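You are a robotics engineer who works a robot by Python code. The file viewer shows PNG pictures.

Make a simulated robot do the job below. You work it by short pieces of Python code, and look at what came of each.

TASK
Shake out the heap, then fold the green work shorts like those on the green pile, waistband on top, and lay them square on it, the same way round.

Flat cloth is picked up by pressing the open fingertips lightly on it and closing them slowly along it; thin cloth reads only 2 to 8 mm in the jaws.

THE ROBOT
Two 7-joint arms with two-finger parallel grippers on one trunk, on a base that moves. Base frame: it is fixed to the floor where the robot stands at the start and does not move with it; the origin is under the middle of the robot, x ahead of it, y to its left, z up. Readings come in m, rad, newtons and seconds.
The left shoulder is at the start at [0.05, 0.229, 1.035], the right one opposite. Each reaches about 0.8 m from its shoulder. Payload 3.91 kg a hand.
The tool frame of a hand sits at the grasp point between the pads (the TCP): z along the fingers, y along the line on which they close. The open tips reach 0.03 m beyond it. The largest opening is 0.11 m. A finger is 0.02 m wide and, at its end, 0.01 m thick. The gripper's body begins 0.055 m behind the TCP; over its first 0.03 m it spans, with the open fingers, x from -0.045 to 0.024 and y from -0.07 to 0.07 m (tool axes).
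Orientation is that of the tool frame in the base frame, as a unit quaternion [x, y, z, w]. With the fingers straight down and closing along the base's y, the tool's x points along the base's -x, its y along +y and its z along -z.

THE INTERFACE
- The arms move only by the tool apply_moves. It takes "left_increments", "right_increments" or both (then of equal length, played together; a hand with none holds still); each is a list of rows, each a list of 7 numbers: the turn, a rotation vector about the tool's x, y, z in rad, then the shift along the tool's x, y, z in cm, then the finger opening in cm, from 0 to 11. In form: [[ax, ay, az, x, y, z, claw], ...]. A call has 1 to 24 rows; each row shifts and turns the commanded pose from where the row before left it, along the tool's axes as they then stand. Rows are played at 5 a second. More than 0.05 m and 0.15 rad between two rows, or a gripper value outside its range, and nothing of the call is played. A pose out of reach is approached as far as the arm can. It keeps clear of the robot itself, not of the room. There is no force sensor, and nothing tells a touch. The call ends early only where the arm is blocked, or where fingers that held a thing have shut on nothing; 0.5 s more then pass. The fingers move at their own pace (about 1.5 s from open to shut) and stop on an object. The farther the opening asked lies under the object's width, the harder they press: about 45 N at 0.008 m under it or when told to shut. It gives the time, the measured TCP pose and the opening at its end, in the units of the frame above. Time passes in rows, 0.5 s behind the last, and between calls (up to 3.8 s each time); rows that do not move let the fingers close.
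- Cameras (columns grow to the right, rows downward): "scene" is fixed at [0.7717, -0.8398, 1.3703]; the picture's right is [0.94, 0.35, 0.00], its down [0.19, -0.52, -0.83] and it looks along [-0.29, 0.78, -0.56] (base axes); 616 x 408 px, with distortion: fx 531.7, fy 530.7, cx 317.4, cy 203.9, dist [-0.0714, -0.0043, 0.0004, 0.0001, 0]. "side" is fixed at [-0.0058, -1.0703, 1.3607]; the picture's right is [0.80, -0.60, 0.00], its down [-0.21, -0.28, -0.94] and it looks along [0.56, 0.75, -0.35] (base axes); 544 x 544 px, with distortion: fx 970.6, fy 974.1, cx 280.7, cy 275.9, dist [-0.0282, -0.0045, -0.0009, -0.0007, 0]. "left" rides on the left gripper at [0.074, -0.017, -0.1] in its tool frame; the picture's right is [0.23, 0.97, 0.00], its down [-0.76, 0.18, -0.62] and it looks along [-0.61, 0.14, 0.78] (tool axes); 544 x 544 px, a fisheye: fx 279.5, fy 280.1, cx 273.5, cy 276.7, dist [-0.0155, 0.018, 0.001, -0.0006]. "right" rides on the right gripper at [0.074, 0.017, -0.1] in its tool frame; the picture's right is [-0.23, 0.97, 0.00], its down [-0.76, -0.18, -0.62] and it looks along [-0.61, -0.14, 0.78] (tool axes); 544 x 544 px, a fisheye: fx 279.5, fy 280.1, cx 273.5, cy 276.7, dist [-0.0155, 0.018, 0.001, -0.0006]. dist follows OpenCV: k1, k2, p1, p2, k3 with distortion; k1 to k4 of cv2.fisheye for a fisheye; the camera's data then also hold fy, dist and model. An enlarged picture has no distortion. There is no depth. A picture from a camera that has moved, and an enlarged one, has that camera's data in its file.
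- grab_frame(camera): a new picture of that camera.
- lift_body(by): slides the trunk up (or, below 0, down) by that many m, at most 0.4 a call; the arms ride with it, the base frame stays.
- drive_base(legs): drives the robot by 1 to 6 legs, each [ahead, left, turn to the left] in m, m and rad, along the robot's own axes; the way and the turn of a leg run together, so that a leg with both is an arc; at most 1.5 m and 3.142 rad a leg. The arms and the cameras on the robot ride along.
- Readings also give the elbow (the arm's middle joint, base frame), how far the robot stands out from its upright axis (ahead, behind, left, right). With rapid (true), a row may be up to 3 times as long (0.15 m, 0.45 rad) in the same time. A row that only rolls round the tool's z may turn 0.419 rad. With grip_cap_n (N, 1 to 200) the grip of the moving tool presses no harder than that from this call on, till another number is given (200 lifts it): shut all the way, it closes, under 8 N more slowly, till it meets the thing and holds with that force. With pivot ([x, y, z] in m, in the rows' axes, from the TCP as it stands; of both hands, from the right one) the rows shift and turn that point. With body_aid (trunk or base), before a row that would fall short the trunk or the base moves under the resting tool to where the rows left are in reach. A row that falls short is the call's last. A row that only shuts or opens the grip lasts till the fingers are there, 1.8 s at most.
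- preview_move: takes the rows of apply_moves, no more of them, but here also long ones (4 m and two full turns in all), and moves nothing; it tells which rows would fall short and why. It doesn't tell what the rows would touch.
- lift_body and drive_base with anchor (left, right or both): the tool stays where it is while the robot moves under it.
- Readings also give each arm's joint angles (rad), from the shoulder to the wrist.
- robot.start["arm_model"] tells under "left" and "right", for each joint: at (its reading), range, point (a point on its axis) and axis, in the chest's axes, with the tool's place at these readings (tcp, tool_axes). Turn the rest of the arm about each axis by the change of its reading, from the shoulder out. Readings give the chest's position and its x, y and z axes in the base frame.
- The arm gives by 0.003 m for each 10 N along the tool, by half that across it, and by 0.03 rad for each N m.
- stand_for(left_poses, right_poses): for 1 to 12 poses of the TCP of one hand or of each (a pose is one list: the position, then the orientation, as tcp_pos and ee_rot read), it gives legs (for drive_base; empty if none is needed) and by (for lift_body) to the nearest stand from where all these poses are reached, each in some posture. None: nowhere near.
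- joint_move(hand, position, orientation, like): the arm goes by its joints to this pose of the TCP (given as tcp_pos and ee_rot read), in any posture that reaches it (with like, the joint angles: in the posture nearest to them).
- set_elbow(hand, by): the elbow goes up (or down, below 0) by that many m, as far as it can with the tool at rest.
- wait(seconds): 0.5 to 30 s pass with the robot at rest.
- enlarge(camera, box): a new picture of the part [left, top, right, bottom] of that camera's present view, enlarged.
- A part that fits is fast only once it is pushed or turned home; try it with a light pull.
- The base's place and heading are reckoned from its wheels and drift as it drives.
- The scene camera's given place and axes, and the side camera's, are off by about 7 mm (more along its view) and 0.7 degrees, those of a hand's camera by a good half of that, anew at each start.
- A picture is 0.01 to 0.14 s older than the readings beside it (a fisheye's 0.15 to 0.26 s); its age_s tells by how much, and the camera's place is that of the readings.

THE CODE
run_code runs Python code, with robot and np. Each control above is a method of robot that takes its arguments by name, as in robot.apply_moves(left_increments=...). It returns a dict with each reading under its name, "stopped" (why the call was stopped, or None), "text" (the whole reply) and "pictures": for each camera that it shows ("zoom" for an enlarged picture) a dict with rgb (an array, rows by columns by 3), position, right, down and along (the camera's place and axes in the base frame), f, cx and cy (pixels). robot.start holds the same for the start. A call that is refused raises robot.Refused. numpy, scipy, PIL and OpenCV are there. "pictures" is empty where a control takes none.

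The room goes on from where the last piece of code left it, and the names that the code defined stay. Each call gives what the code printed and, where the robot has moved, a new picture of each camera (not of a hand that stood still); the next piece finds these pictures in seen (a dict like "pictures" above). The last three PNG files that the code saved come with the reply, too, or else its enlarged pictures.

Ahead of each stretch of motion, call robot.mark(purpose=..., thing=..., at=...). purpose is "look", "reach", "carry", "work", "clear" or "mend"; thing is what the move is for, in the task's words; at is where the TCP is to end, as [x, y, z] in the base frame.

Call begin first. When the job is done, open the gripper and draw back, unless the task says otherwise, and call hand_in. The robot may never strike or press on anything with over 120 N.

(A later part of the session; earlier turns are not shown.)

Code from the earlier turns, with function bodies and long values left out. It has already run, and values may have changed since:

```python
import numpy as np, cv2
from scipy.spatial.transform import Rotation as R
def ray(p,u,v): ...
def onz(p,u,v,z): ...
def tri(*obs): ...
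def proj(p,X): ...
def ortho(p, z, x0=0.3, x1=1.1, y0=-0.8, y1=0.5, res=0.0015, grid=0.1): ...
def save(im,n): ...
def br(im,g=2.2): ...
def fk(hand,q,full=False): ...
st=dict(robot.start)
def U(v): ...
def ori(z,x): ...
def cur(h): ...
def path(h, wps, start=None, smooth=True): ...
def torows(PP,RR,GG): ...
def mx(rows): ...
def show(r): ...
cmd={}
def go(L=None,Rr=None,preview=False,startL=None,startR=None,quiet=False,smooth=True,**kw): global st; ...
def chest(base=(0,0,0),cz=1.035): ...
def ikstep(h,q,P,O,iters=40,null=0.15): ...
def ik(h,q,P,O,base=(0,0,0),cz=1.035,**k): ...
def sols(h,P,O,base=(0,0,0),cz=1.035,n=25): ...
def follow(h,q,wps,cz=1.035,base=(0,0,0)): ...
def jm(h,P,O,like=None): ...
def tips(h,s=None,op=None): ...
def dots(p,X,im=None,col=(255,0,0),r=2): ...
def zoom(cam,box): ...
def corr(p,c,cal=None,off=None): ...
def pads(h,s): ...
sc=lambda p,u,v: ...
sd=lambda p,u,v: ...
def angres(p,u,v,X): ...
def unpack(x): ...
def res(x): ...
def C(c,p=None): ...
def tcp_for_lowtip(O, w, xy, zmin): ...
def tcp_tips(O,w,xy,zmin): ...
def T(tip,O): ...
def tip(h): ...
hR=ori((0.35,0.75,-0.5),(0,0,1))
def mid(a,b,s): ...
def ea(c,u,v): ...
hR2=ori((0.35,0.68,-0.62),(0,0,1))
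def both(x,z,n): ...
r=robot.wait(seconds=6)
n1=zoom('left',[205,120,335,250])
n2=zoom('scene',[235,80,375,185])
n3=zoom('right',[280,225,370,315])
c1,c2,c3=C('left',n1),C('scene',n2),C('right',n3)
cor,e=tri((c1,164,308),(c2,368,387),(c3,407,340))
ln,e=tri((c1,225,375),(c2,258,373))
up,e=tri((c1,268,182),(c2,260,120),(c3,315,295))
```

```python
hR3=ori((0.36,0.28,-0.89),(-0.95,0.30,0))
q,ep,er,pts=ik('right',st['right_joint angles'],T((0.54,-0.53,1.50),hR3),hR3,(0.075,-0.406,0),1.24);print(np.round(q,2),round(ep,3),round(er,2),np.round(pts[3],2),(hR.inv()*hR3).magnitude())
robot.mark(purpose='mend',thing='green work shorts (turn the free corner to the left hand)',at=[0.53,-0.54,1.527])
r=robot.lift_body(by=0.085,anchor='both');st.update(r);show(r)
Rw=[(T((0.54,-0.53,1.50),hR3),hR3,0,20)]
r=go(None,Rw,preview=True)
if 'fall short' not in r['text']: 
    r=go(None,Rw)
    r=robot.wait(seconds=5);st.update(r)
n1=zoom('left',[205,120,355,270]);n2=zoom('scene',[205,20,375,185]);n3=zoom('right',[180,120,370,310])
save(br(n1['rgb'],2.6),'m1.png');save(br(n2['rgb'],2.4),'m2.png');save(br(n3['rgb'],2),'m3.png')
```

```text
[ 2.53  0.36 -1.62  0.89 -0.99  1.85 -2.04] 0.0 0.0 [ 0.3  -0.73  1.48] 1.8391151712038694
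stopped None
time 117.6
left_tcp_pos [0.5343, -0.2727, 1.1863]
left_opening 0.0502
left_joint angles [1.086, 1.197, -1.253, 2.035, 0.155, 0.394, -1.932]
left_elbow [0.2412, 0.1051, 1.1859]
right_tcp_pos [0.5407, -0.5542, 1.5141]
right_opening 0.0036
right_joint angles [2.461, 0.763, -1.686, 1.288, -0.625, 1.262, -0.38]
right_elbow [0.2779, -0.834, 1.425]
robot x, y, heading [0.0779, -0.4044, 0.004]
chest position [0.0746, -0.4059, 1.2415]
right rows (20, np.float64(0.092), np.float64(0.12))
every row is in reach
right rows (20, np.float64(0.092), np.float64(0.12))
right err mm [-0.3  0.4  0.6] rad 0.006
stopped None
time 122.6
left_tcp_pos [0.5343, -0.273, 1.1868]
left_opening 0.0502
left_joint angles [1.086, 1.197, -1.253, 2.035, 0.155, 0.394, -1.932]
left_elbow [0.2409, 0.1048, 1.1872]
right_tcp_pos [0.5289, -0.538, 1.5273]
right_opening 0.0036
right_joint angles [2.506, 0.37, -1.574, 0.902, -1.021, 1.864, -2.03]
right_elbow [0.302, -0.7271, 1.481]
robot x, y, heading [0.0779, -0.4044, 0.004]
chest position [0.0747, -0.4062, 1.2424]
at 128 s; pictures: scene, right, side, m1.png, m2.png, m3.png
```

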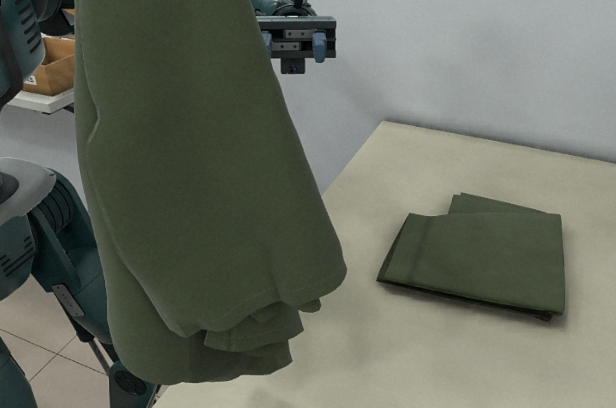

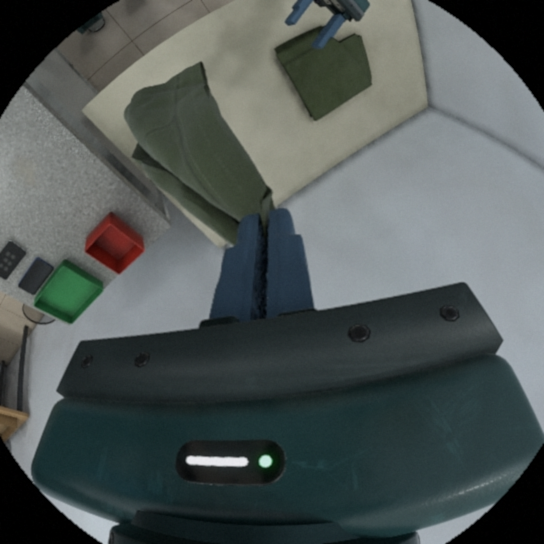

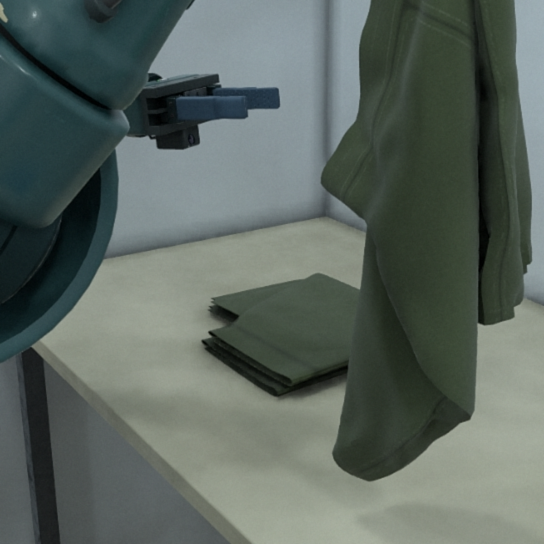

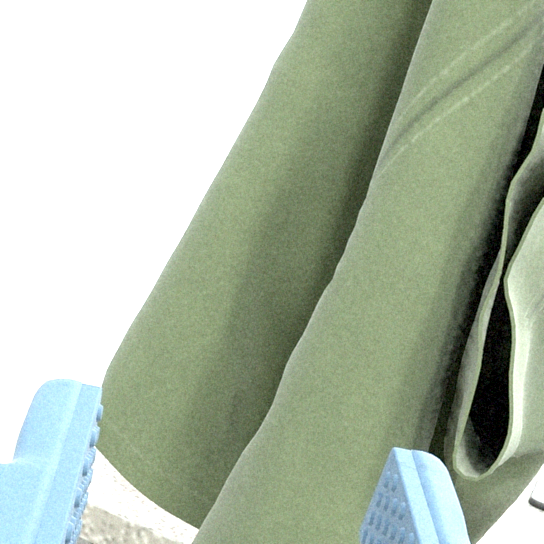

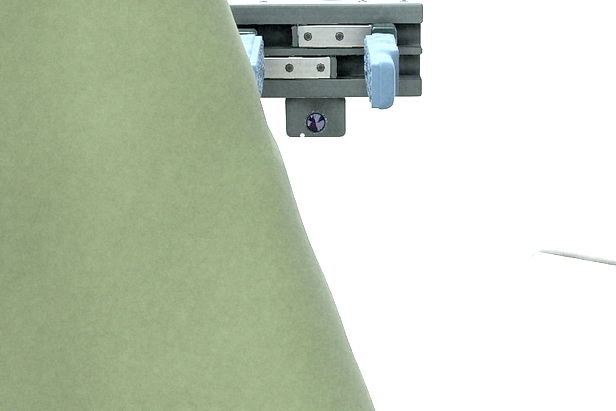

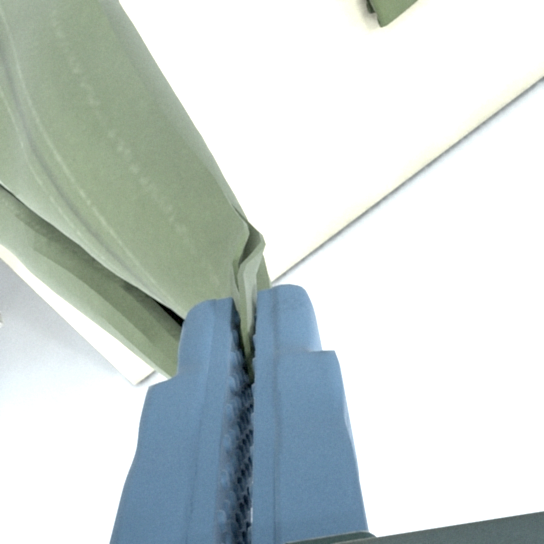

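```python
n1=zoom('left',[280,140,410,270]);n2=zoom('side',[295,95,425,225]);n3=zoom('right',[150,35,250,135])
save(br(n1['rgb'],2.0),'m1.png');save(br(n2['rgb'],2.4),'m2.png');save(br(n3['rgb'],2),'m3.png')
```

```text
at 131 s; pictures: m1.png, m2.png, m3.png
```

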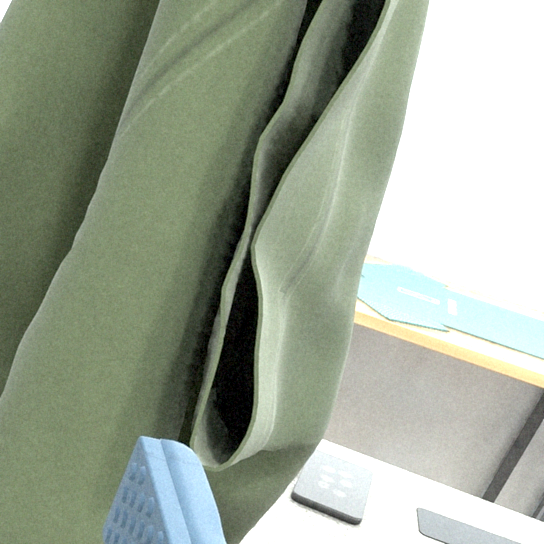

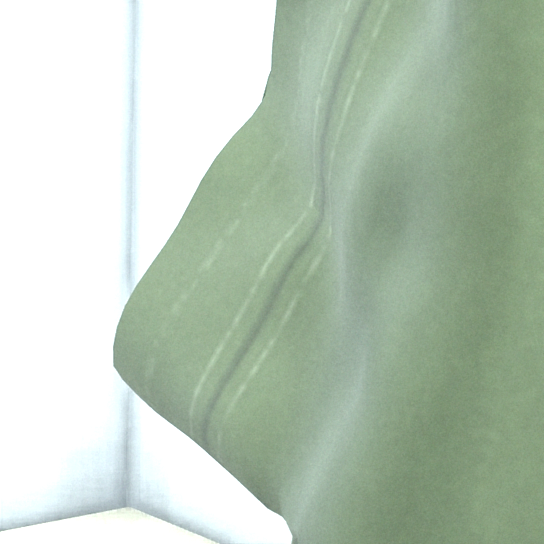

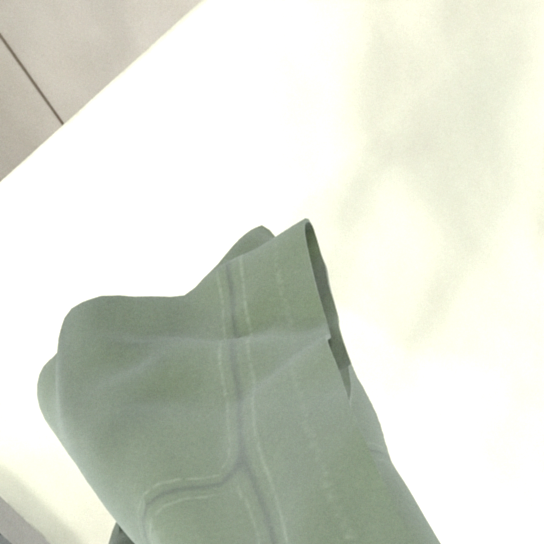

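```python
c1,c2,c3=C('left',n1),C('side',n2),C('right',n3)
cor,e=tri((c1,215,469),(c2,114,367),(c3,306,219));print('corner',cor,e)
ln,e=tri((c2,205,447),(c3,228,262));print('seam at line',ln,e,U(ln-cor))
up,e=tri((c1,254,245),(c2,262,100),(c3,330,340));print('edge above',up,e,U(up-cor))
nrm=U(np.cross(ln-cor,up-cor));print(nrm)
o,d=ray(c1,215,469);corL=o+d*((cor-o)@d);print(corL)
hL5=ori((0.22,-0.96,0.12),(0.1,0,1));print(hL5.apply([0,1,0]))
ept=corL+0.027*U(up-cor)
tgL=ept+0.022*hL5.apply([0,0,1])
pre=T(tgL,hL5)-0.045*hL5.apply([0,0,1])
robot.mark(purpose='reach',thing='left waistband corner of the green work shorts',at=[float(x) for x in T(tgL,hL5)])
Lw=[(pre,hL5,4.0,7)]
r=go(Lw,preview=True)
if 'fall short' not in r['text']: r=go(Lw)
n1=zoom('left',[180,130,370,320]);n2=zoom('side',[255,75,425,245]);n3=zoom('right',[150,15,270,135])
save(dots(C('left',n1),[corL,ept],br(n1['rgb'],2.4)),'m1.png');save(br(n2['rgb'],2.4),'m2.png');save(br(n3['rgb'],2),'m3.png')
```

```text
corner [ 0.5092 -0.4474  1.1452] [0.0021, 0.0023, 0.0019]
seam at line [ 0.5    -0.4867  1.141 ] [0.0008, 0.0008] [-0.2257 -0.9688 -0.1025]
edge above [ 0.5265 -0.4739  1.2043] [0.0022, 0.0034, 0.0051] [ 0.2578 -0.3954  0.8816]
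[-0.9202  0.1775  0.3487]
[ 0.5104 -0.4467  1.1436]
[-0.9727 -0.2107  0.0973]
left rows (7, np.float64(0.029), np.float64(1.98))
every row is in reach
left rows (7, np.float64(0.029), np.float64(1.98))
left err mm [-0.1 -0.3  0.5] rad 0.007
stopped None
time 133.1
left_tcp_pos [0.5055, -0.4064, 1.1615]
left_opening 0.0416
left_joint angles [1.056, 0.834, -1.314, 2.018, 0.084, 0.239, -1.901]
left_elbow [0.3189, 0.0409, 1.1371]
right_tcp_pos [0.5287, -0.5376, 1.5274]
right_opening 0.0036
right_joint angles [2.506, 0.368, -1.574, 0.902, -1.019, 1.866, -2.026]
right_elbow [0.302, -0.7271, 1.481]
robot x, y, heading [0.0779, -0.4044, 0.004]
chest position [0.0747, -0.4061, 1.2424]
at 134 s; pictures: scene, left, side, m1.png, m2.png, m3.png
```

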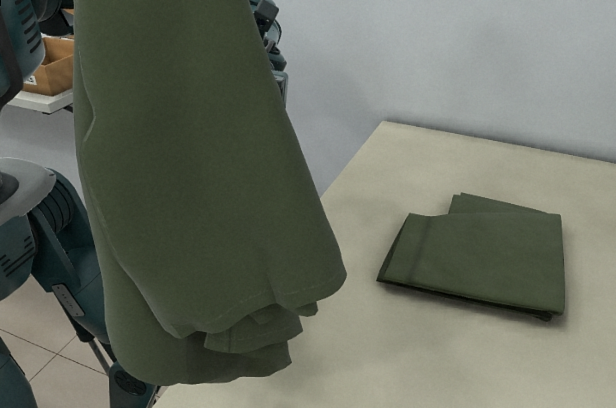

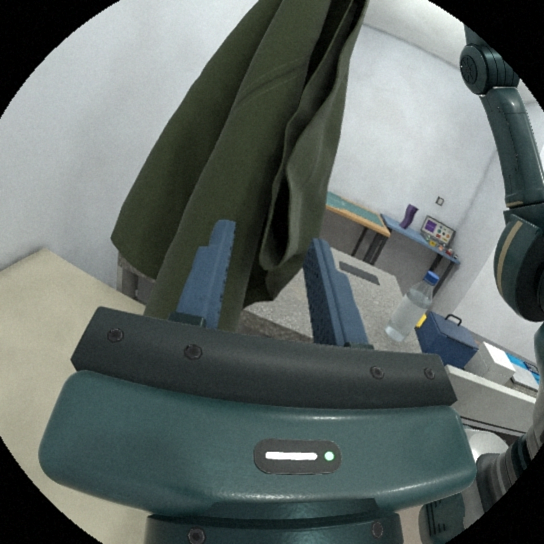

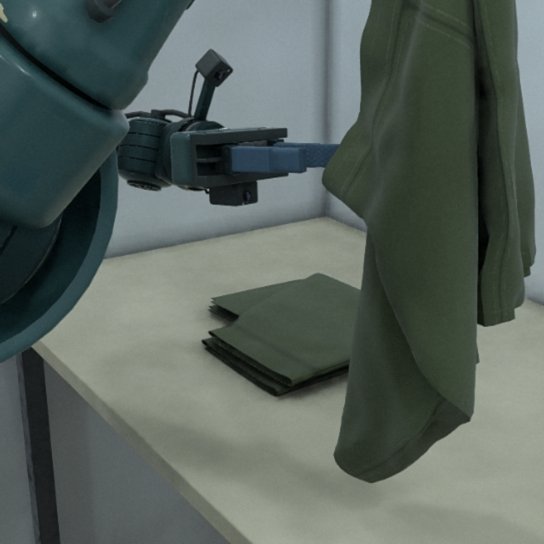

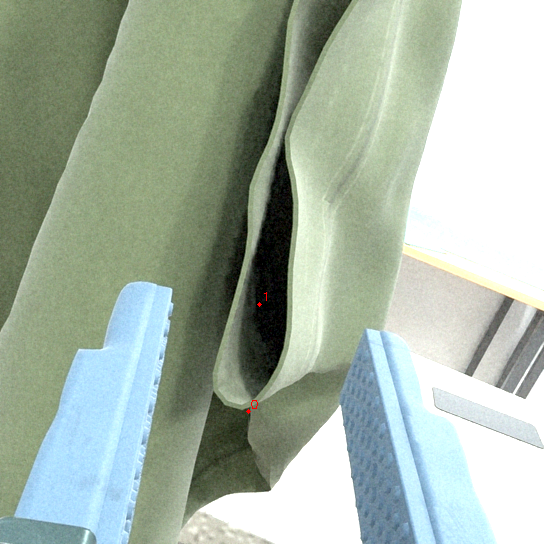

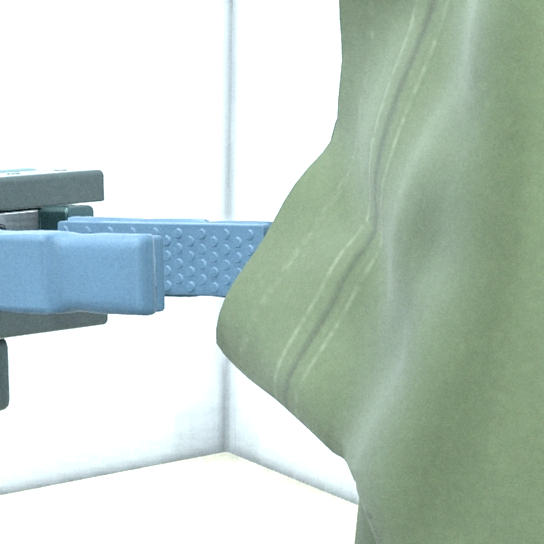

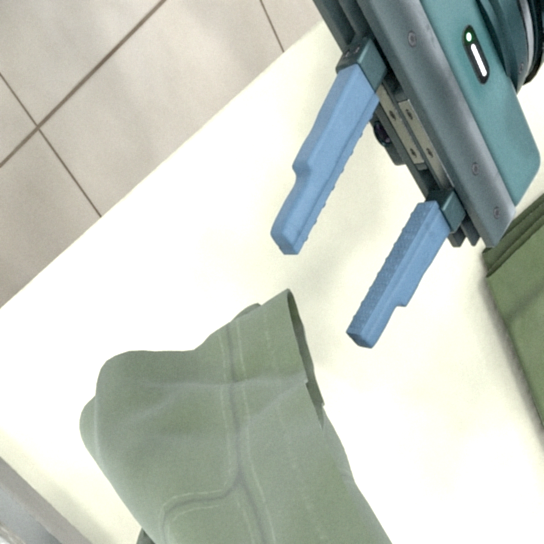

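```python
hL6=ori((0.08,-0.99,0.12),(0.2,0,1))
tgL=ept+0.026*hL6.apply([0,0,1])+np.array([-0.002,0,0.001])
pn=T(tgL,hL6)
r=go([(pn,hL6,4.0,5),(pn,hL6,1.5,5),(pn,hL6,0,1),(pn,hL6,0,1)],startL=cmd['left'])
n1=zoom('left',[180,130,370,320]);n2=zoom('side',[255,75,425,245]);n3=zoom('right',[150,15,270,135])
save(np.hstack([br(n1['rgb'],2.4),br(n2['rgb'],2.4),br(n3['rgb'],2)]),'m1.png')
```

```text
left rows (12, np.float64(0.037), np.float64(1.44))
left err mm [0.  0.4 0.8] rad 0.005
stopped None
time 137.7
left_tcp_pos [0.5151, -0.453, 1.1687]
left_opening 0.0029
left_joint angles [1.232, 0.675, -1.464, 1.852, 0.159, 0.363, -1.798]
left_elbow [0.3628, 0.0019, 1.1601]
right_tcp_pos [0.5288, -0.5376, 1.5274]
right_opening 0.0036
right_joint angles [2.506, 0.368, -1.574, 0.902, -1.019, 1.866, -2.028]
right_elbow [0.302, -0.7271, 1.481]
robot x, y, heading [0.0779, -0.4044, 0.004]
chest position [0.0747, -0.406, 1.2423]
at 138 s; pictures: scene, left, side, m1.png
```

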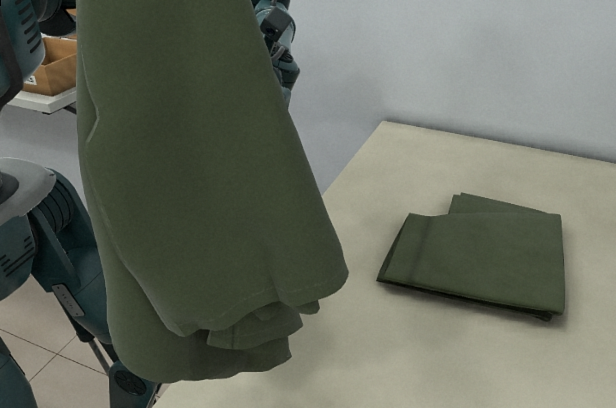

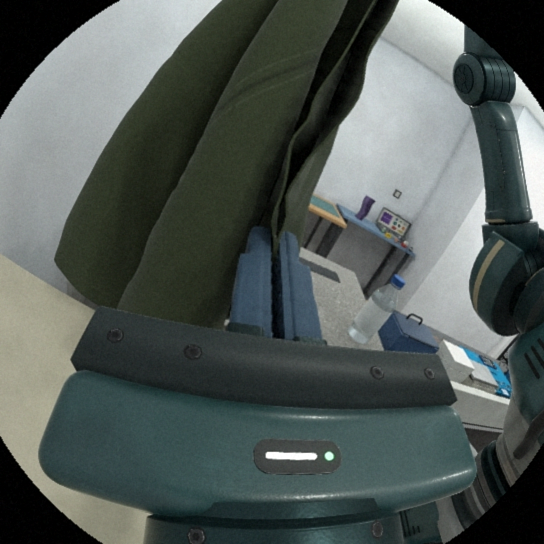

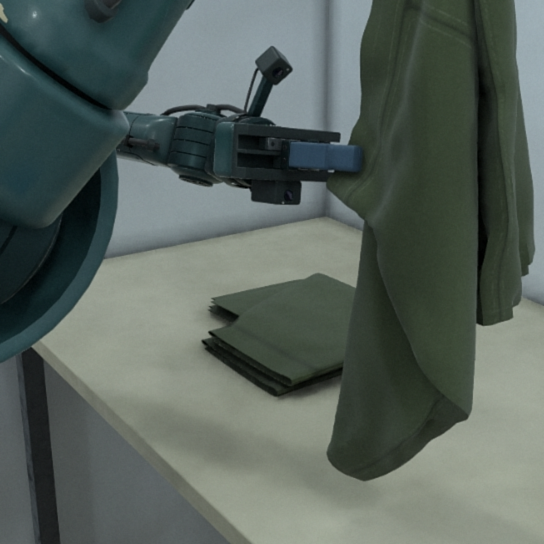

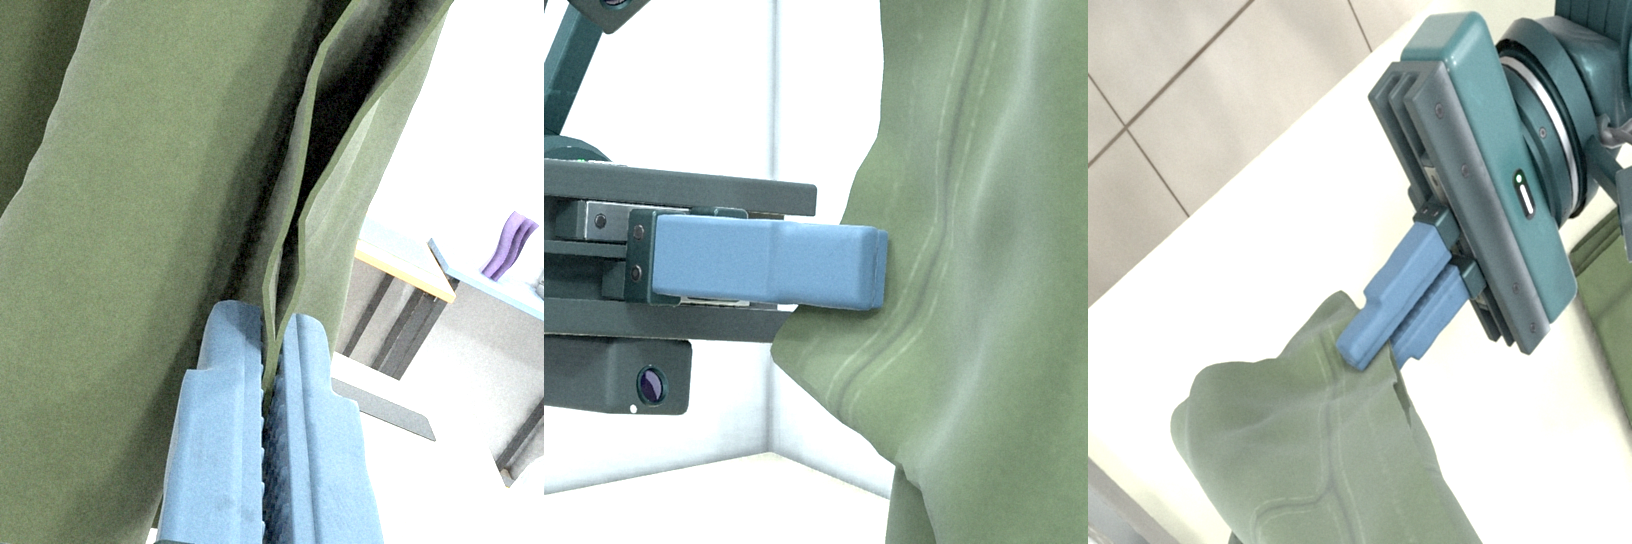

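```python
hL4=ori((0.30,-0.62,-0.72),(0,0,1))
yl,yr=-0.315,-0.635
Lw=[(T([0.535,-0.37,1.275],mid(hL6,hL4,0.5)),mid(hL6,hL4,0.5),0,8),(T([0.54,yl,1.40],hL4),hL4,0,8)]
Rw=[(T([0.54,-0.585,1.46],mid(hR3,hR2,0.5)),mid(hR3,hR2,0.5),0,8),(T([0.54,yr,1.40],hR2),hR2,0,8)]
def tipdist(Lw,Rw):
    a=path('left',Lw,cmd['left']);b=path('right',Rw,cmd['right'])
    return np.round(np.linalg.norm((a[0]+a[1].apply([0,0,.03]))-(b[0]+b[1].apply([0,0,.03])),axis=1),3)
print(tipdist(Lw,Rw))
robot.mark(purpose='work',thing='green work shorts (spread the waistband)',at=[float(x) for x in Lw[-1][0]])
r=go(Lw,Rw,startL=cmd['left'],startR=cmd['right'],preview=True)
if 'fall short' not in r['text']: r=go(Lw,Rw,startL=cmd['left'],startR=cmd['right'])
n1=zoom('right',[95,20,325,250]);n2=zoom('left',[210,20,440,250])
save(np.hstack([br(n1['rgb'],1.8),br(n2['rgb'],1.8)]),'m1.png')
print(tip('left'),tip('right'))
```

```text
[0.333 0.321 0.312 0.303 0.297 0.292 0.288 0.285 0.284 0.283 0.284 0.287 0.291 0.296 0.303 0.311 0.32 ]
left rows (16, np.float64(0.062), np.float64(2.24))
right rows (16, np.float64(0.114), np.float64(1.15))
every row is in reach
left rows (16, np.float64(0.062), np.float64(2.24))
right rows (16, np.float64(0.114), np.float64(1.15))
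left err mm [-1.   0.8  0. ] rad 0.007
right err mm [-0.3  1.1  0.3] rad 0.007
stopped None
time 142.5
left_tcp_pos [0.53, -0.2955, 1.4217]
left_opening 0.0029
left_joint angles [2.625, 0.681, -2.053, 1.511, -0.524, 1.154, -0.394]
left_elbow [0.2551, 0.005, 1.456]
right_tcp_pos [0.529, -0.6546, 1.4192]
right_opening 0.0036
right_joint angles [2.423, 1.059, -1.754, 1.501, -0.717, 1.368, -0.476]
right_elbow [0.24, -0.895, 1.366]
robot x, y, heading [0.0779, -0.4044, 0.004]
chest position [0.0746, -0.4062, 1.2419]
[ 0.539  -0.3143  1.4002] [ 0.5395 -0.6337  1.4004]
at 143 s; pictures: scene, right, left, side, m1.png
```

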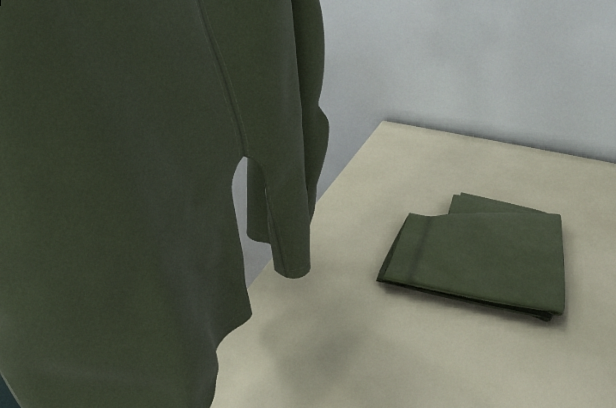

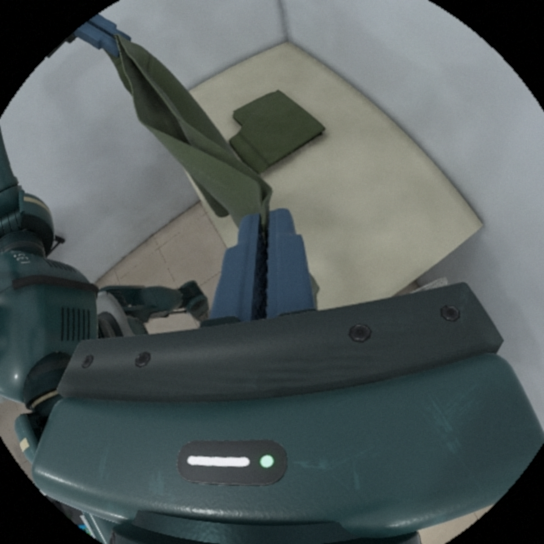

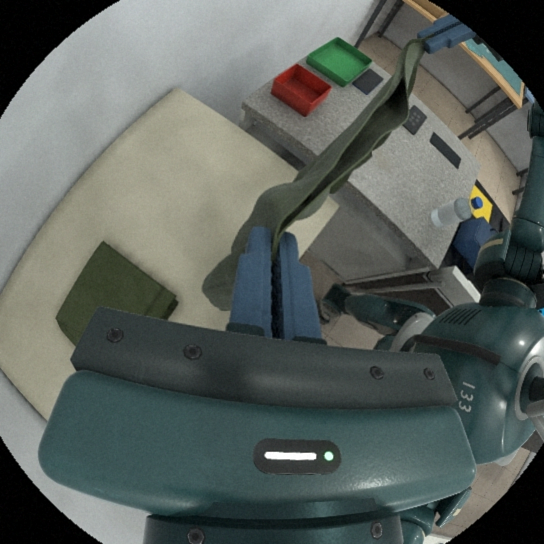

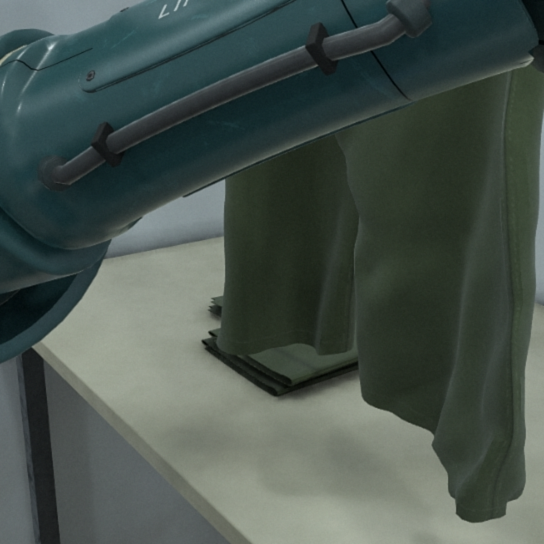

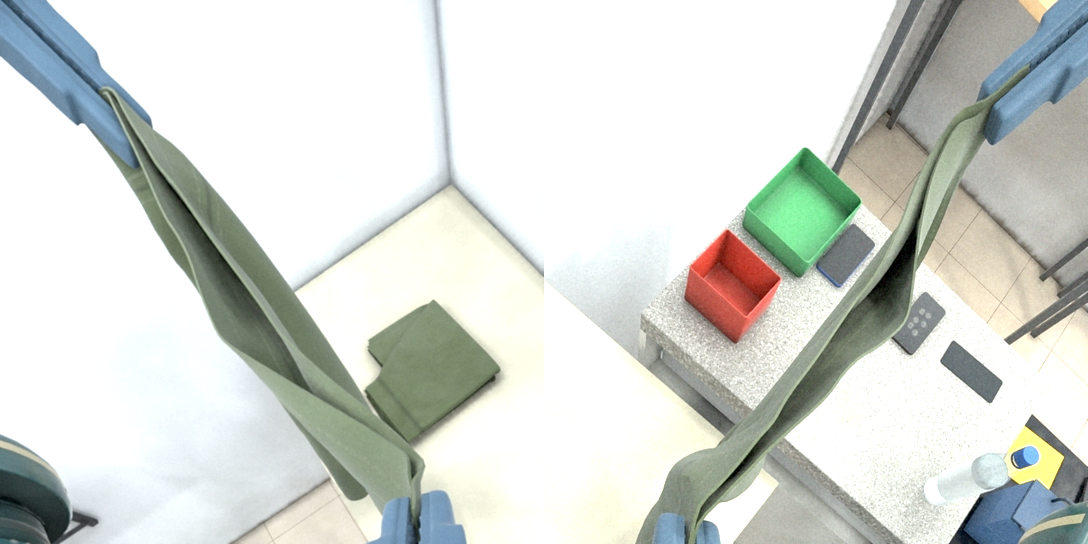

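```python
robot.mark(purpose='work',thing='green work shorts (shake out)',at=[0.53,-0.655,1.42])
seq=[]
for i in range(3): seq+=[both(0.56,1.47,1),both(0.56,1.47,1),both(0.53,1.39,1),both(0.53,1.39,1)]
seq+=[both(0.53,1.39,3)]
Lw=[s[0] for s in seq];Rw=[s[1] for s in seq]
r=go(Lw,Rw,startL=cmd['left'],startR=cmd['right'],smooth=False,preview=True)
if 'fall short' not in r['text']: r=go(Lw,Rw,startL=cmd['left'],startR=cmd['right'],smooth=False,rapid=True)
n1=zoom('right',[95,20,325,250]);n2=zoom('left',[210,20,440,250])
save(np.hstack([br(n1['rgb'],1.8),br(n2['rgb'],1.8)]),'m1.png')
print(tip('left'),tip('right'))
```

```text
left rows (15, np.float64(0.0), np.float64(8.54))
right rows (15, np.float64(0.0), np.float64(8.54))
every row is in reach
left rows (15, np.float64(0.0), np.float64(8.54))
right rows (15, np.float64(0.0), np.float64(8.54))
left err mm [-0.9  1.2  0.2] rad 0.009
right err mm [-0.5  1.5  0.9] rad 0.004
stopped None
time 147.1
left_tcp_pos [0.5201, -0.2951, 1.4119]
left_opening 0.0029
left_joint angles [2.63, 0.717, -2.042, 1.583, -0.55, 1.126, -0.363]
left_elbow [0.251, 0.0141, 1.4509]
right_tcp_pos [0.5188, -0.6542, 1.4098]
right_opening 0.0036
right_joint angles [2.443, 1.098, -1.773, 1.566, -0.723, 1.351, -0.459]
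right_elbow [0.232, -0.9011, 1.361]
robot x, y, heading [0.0779, -0.4044, 0.004]
chest position [0.0747, -0.406, 1.2416]
[ 0.5291 -0.314   1.3904] [ 0.5294 -0.6335  1.3909]
at 148 s; pictures: scene, right, left, side, m1.png
```

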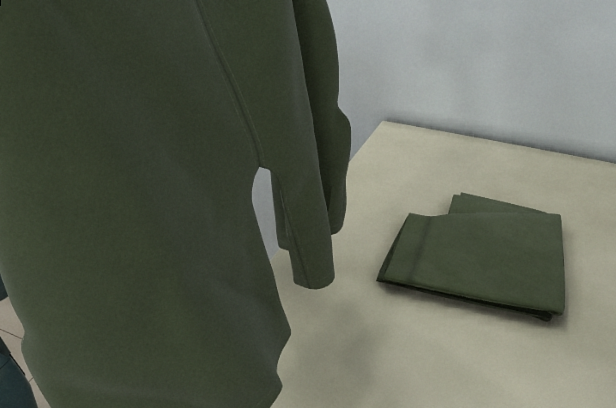

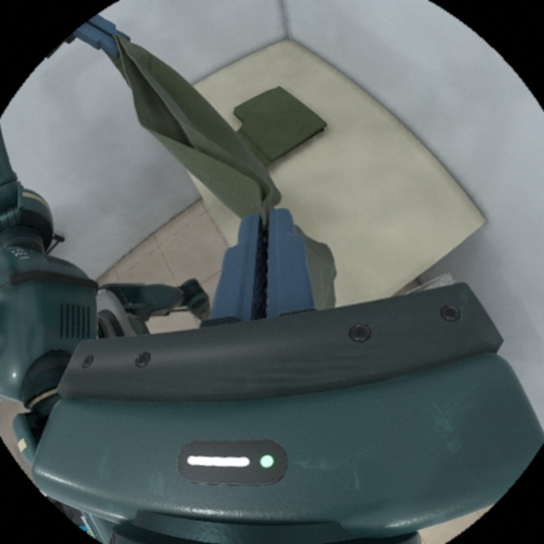

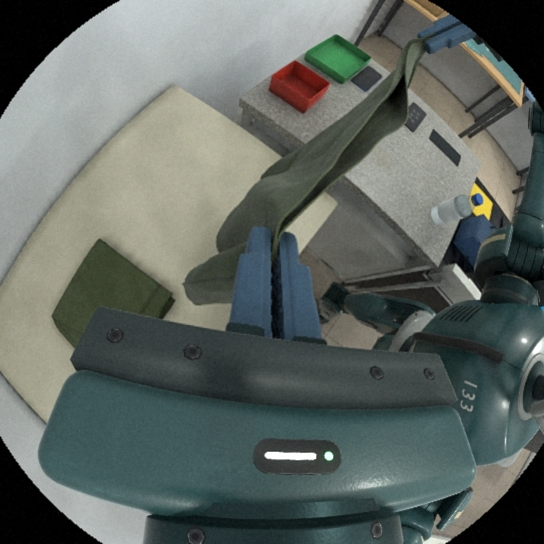

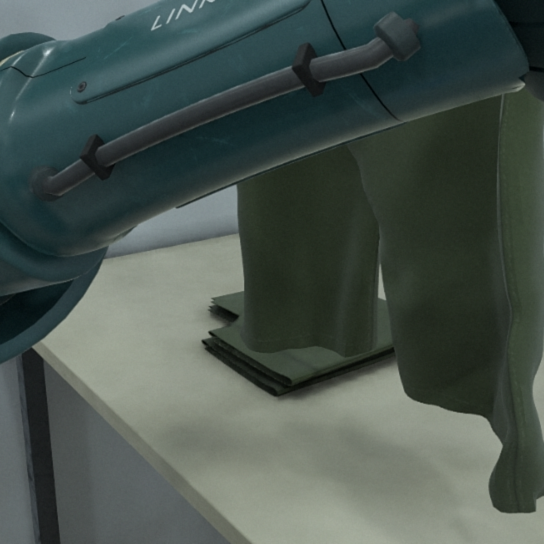

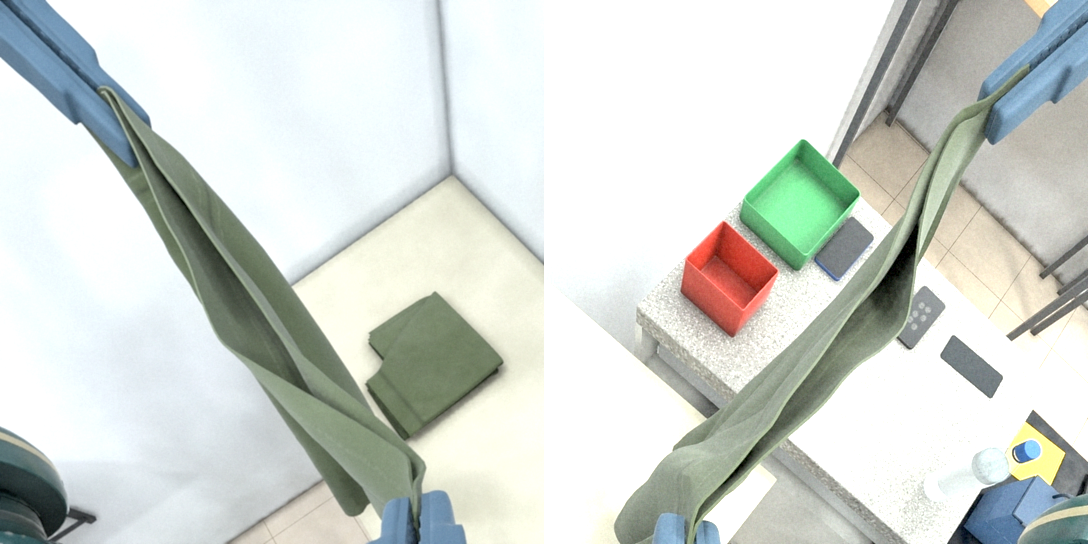

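```python
def hands(x,yc,z,OL,OR,n,ang=-0.09,sep=0.333):
    nn=np.array([-np.sin(ang),np.cos(ang),0]);c=np.array([x,yc,z])
    return (T(c+nn*(sep/2-0.0135),OL),OL,0,n),(T(c-nn*(sep/2+0.0135),OR),OR,0,n)
aL=ori((0.12,-0.58,-0.80),(0,-0.5,1));aR=ori((0.12,0.60,-0.79),(0,0.5,1))
seq=[hands(0.372,-0.44,1.37,aL,aR,12),hands(0.368,-0.435,1.19,aL,aR,9)]
Lw=[s[0] for s in seq];Rw=[s[1] for s in seq]
B0=(0.075,-0.406,0)
follow('right',st['right_joint angles'],[cur('right')]+Rw,1.242,B0);follow('left',st['left_joint angles'],[cur('left')]+Lw,1.242,B0)
print(tipdist(Lw,Rw))
robot.mark(purpose='work',thing='green work shorts (lay them out flat)',at=[float(x) for x in Rw[-1][0]])
r=go(Lw,Rw,startL=cmd['left'],startR=cmd['right'],preview=True)
if 'fall short' not in r['text']: r=go(Lw,Rw,startL=cmd['left'],startR=cmd['right'])
```

```text
[ 2.39  1.1  -1.7   1.57 -0.75  1.37 -0.44] err 0.0 0.0 elbow [ 0.24 -0.9   1.36]
   [ 2.43  1.24 -1.43  1.92 -0.6   1.68 -0.38] err 0.0 0.0 elbow [ 0.2  -0.92  1.33]
   [ 2.07  1.61 -1.52  2.4  -0.85  1.36 -0.58] err 0.0 0.0 elbow [ 0.13 -0.95  1.25]
   [ 2.56  0.75 -1.94  1.59 -0.64  1.16 -0.3 ] err 0.0 0.0 elbow [0.26 0.02 1.44]
   [ 2.51  0.98 -1.59  1.91 -0.62  1.43 -0.31] err 0.0 0.0 elbow [0.24 0.07 1.39]
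   [ 2.14  1.24 -1.65  2.38 -0.98  1.12 -0.31] err 0.0 0.0 elbow [0.23 0.11 1.3 ]
[0.32  0.321 0.322 0.324 0.325 0.326 0.327 0.328 0.329 0.331 0.331 0.332 0.333 0.333 0.333 0.333 0.333 0.333 0.333 0.333 0.333 0.333]
left rows (21, np.float64(0.03), np.float64(2.8))
right rows (21, np.float64(0.035), np.float64(2.81))
every row is in reach
left rows (21, np.float64(0.03), np.float64(2.8))
right rows (21, np.float64(0.035), np.float64(2.81))
left err mm [-1.1 -0.4 -0.4] rad 0.009
right err mm [-1.1  1.1  0.8] rad 0.004
stopped None
time 152.7
left_tcp_pos [0.377, -0.2655, 1.2137]
left_opening 0.0029
left_joint angles [2.428, 1.218, -1.969, 2.386, -0.913, 1.028, -0.384]
left_elbow [0.2091, 0.1079, 1.3309]
right_tcp_pos [0.3471, -0.6312, 1.2145]
right_opening 0.0036
right_joint angles [2.325, 1.613, -1.768, 2.4, -0.855, 1.367, -0.567]
right_elbow [0.1341, -0.9449, 1.2441]
robot x, y, heading [0.0779, -0.4044, 0.004]
chest position [0.0746, -0.406, 1.2421]
at 153 s; pictures: scene, right, left, side
```

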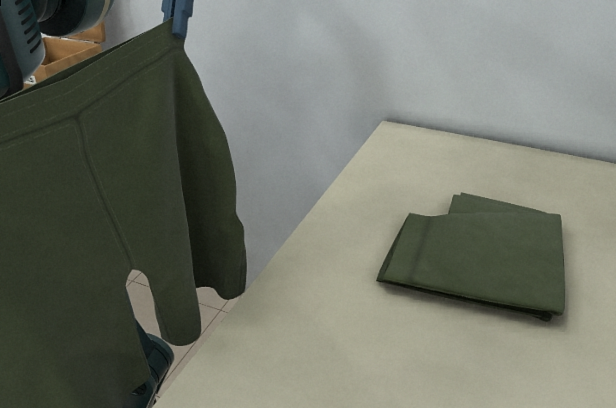

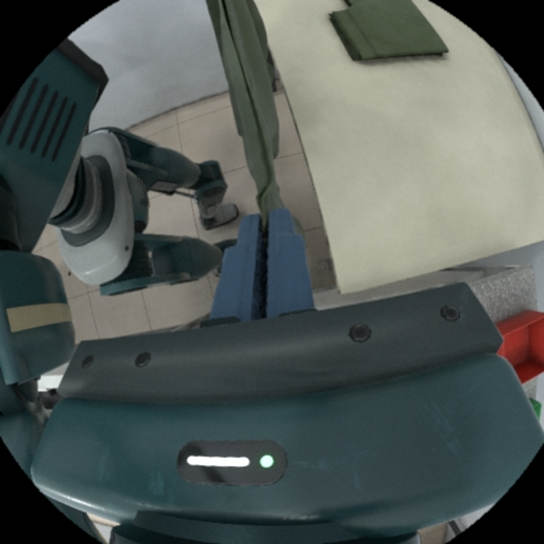

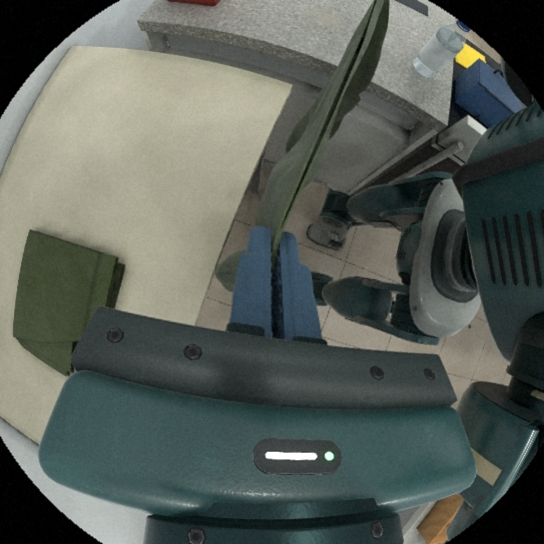

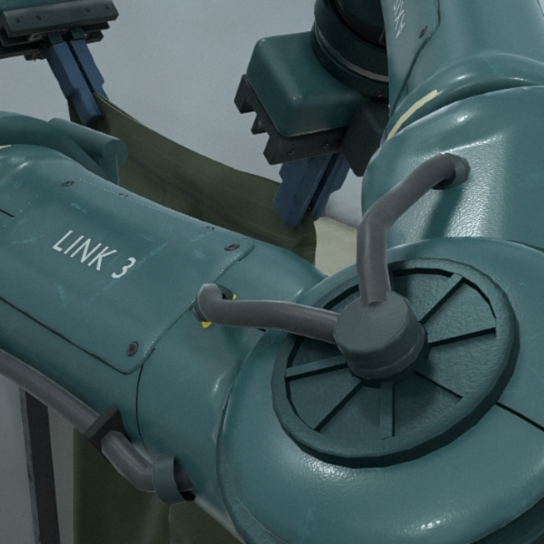

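```python
bL=ori((0.22,-0.42,-0.88),(0.25,-1,0.4));bR=ori((0.22,0.40,-0.89),(0.35,1,0.4))
seq=[hands(0.43,-0.44,1.06,mid(aL,bL,0.5),mid(aR,bR,0.5),7),hands(0.52,-0.449,0.95,bL,bR,7),hands(0.65,-0.462,0.90,bL,bR,8)]
Lw=[s[0] for s in seq];Rw=[s[1] for s in seq]
follow('right',st['right_joint angles'],[cur('right')]+Rw,1.242,B0);follow('left',st['left_joint angles'],[cur('left')]+Lw,1.242,B0)
robot.mark(purpose='work',thing='green work shorts (lay them out flat)',at=[float(x) for x in Rw[-1][0]])
r=go(Lw,Rw,startL=cmd['left'],startR=cmd['right'],preview=True)
```

```text
[ 2.25  1.61 -1.7   2.4  -0.85  1.36 -0.57] err 0.0 0.0 elbow [ 0.13 -0.95  1.25]
   [ 1.84  1.51 -1.83  2.37 -1.32  1.05 -0.56] err 0.0 0.0 elbow [ 0.16 -0.94  1.25]
   [ 1.53  1.22 -1.85  2.04 -1.6   0.83 -0.44] err 0.0 0.0 elbow [ 0.25 -0.92  1.23]
   [ 1.35  0.88 -1.71  1.4  -1.36  0.85 -0.83] err 0.0 0.0 elbow [ 0.33 -0.86  1.19]
   [ 2.34  1.24 -1.87  2.39 -0.94  1.06 -0.35] err 0.0 0.0 elbow [0.21 0.11 1.32]
   [ 1.92  1.1  -1.94  2.32 -1.46  0.86 -0.22] err 0.0 0.0 elbow [0.27 0.09 1.29]
   [ 1.58  0.85 -1.91  1.95 -1.71  0.76 -0.18] err 0.0 0.0 elbow [0.34 0.04 1.24]
   [ 1.38  0.54 -1.74  1.28 -1.44  0.8  -0.66] err 0.0 0.0 elbow [ 0.4  -0.03  1.19]
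left rows (22, np.float64(0.017), np.float64(2.16))
right rows (22, np.float64(0.023), np.float64(2.15))
every row is in reach
at 153 s; pictures: scene, side
```

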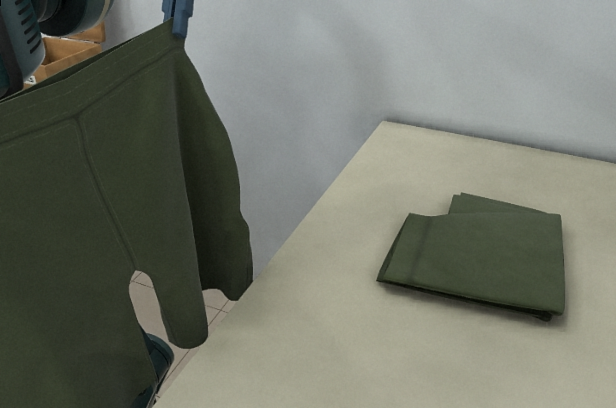

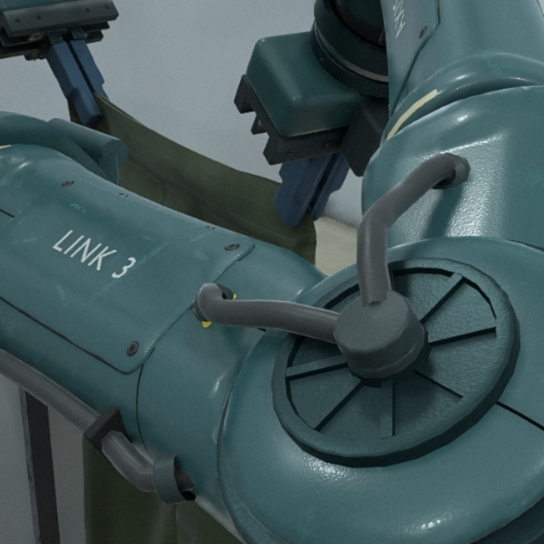

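```python
r=go(Lw,Rw,startL=cmd['left'],startR=cmd['right'])
```

```text
left rows (22, np.float64(0.017), np.float64(2.16))
right rows (22, np.float64(0.023), np.float64(2.15))
left err mm [-0.1 -2.5  1.2] rad 0.012
right err mm [-0.5  1.1  1.1] rad 0.007
stopped None
time 162.2
left_tcp_pos [0.657, -0.2995, 0.9276]
left_opening 0.0029
left_joint angles [1.515, 0.501, -1.97, 1.274, -1.236, 0.684, -0.714]
left_elbow [0.403, -0.043, 1.2151]
right_tcp_pos [0.6267, -0.6522, 0.9278]
right_opening 0.0036
right_joint angles [1.532, 0.852, -1.977, 1.407, -1.18, 0.749, -0.88]
right_elbow [0.3438, -0.8552, 1.2217]
robot x, y, heading [0.0779, -0.4044, 0.004]
chest position [0.0745, -0.406, 1.2386]
at 162 s; pictures: scene, right, left, side
```

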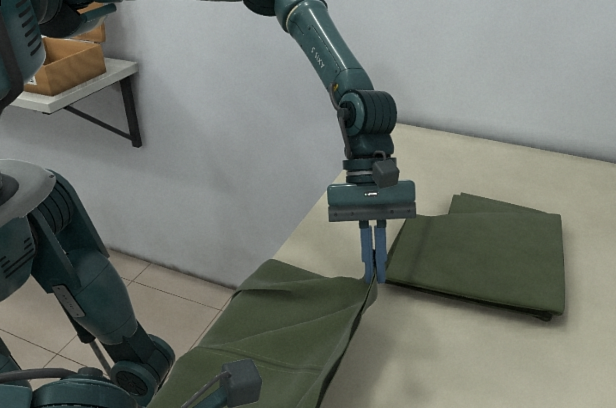

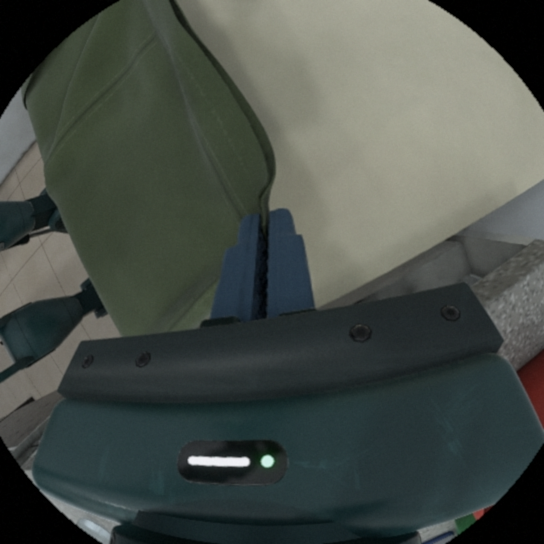

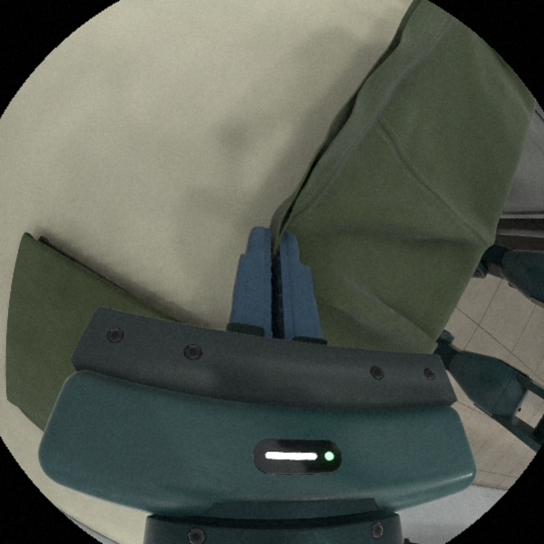

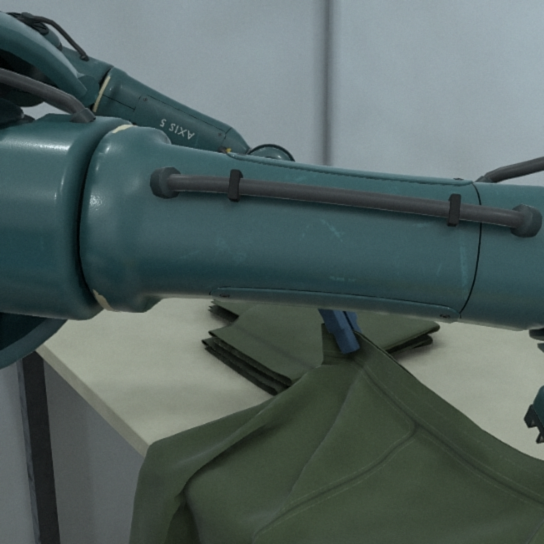

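```python
def orth4(z=0.806,x0=0.3,x1=1.1,y0=-0.85,y1=0.15,res=0.0016,cams=('scene','side','left','right'),g=1.5):
    ims=[ortho(C(c,dict(robot.grab_frame(camera=c)['pictures'][c])),z,x0,x1,y0,y1,res) for c in cams]
    ims=[br(i,g) for i in ims]
    return np.vstack([np.hstack(ims[:2]),np.hstack(ims[2:])]) if len(ims)==4 else np.hstack(ims)
save(orth4(),'o.png')
n1=zoom('side',[110,330,330,544]);save(br(n1['rgb'],2.2),'m1.png')
n2=zoom('scene',[170,235,400,390]);save(br(n2['rgb'],2.2),'m2.png')
```

```text
at 165 s; pictures: o.png, m1.png, m2.png
```

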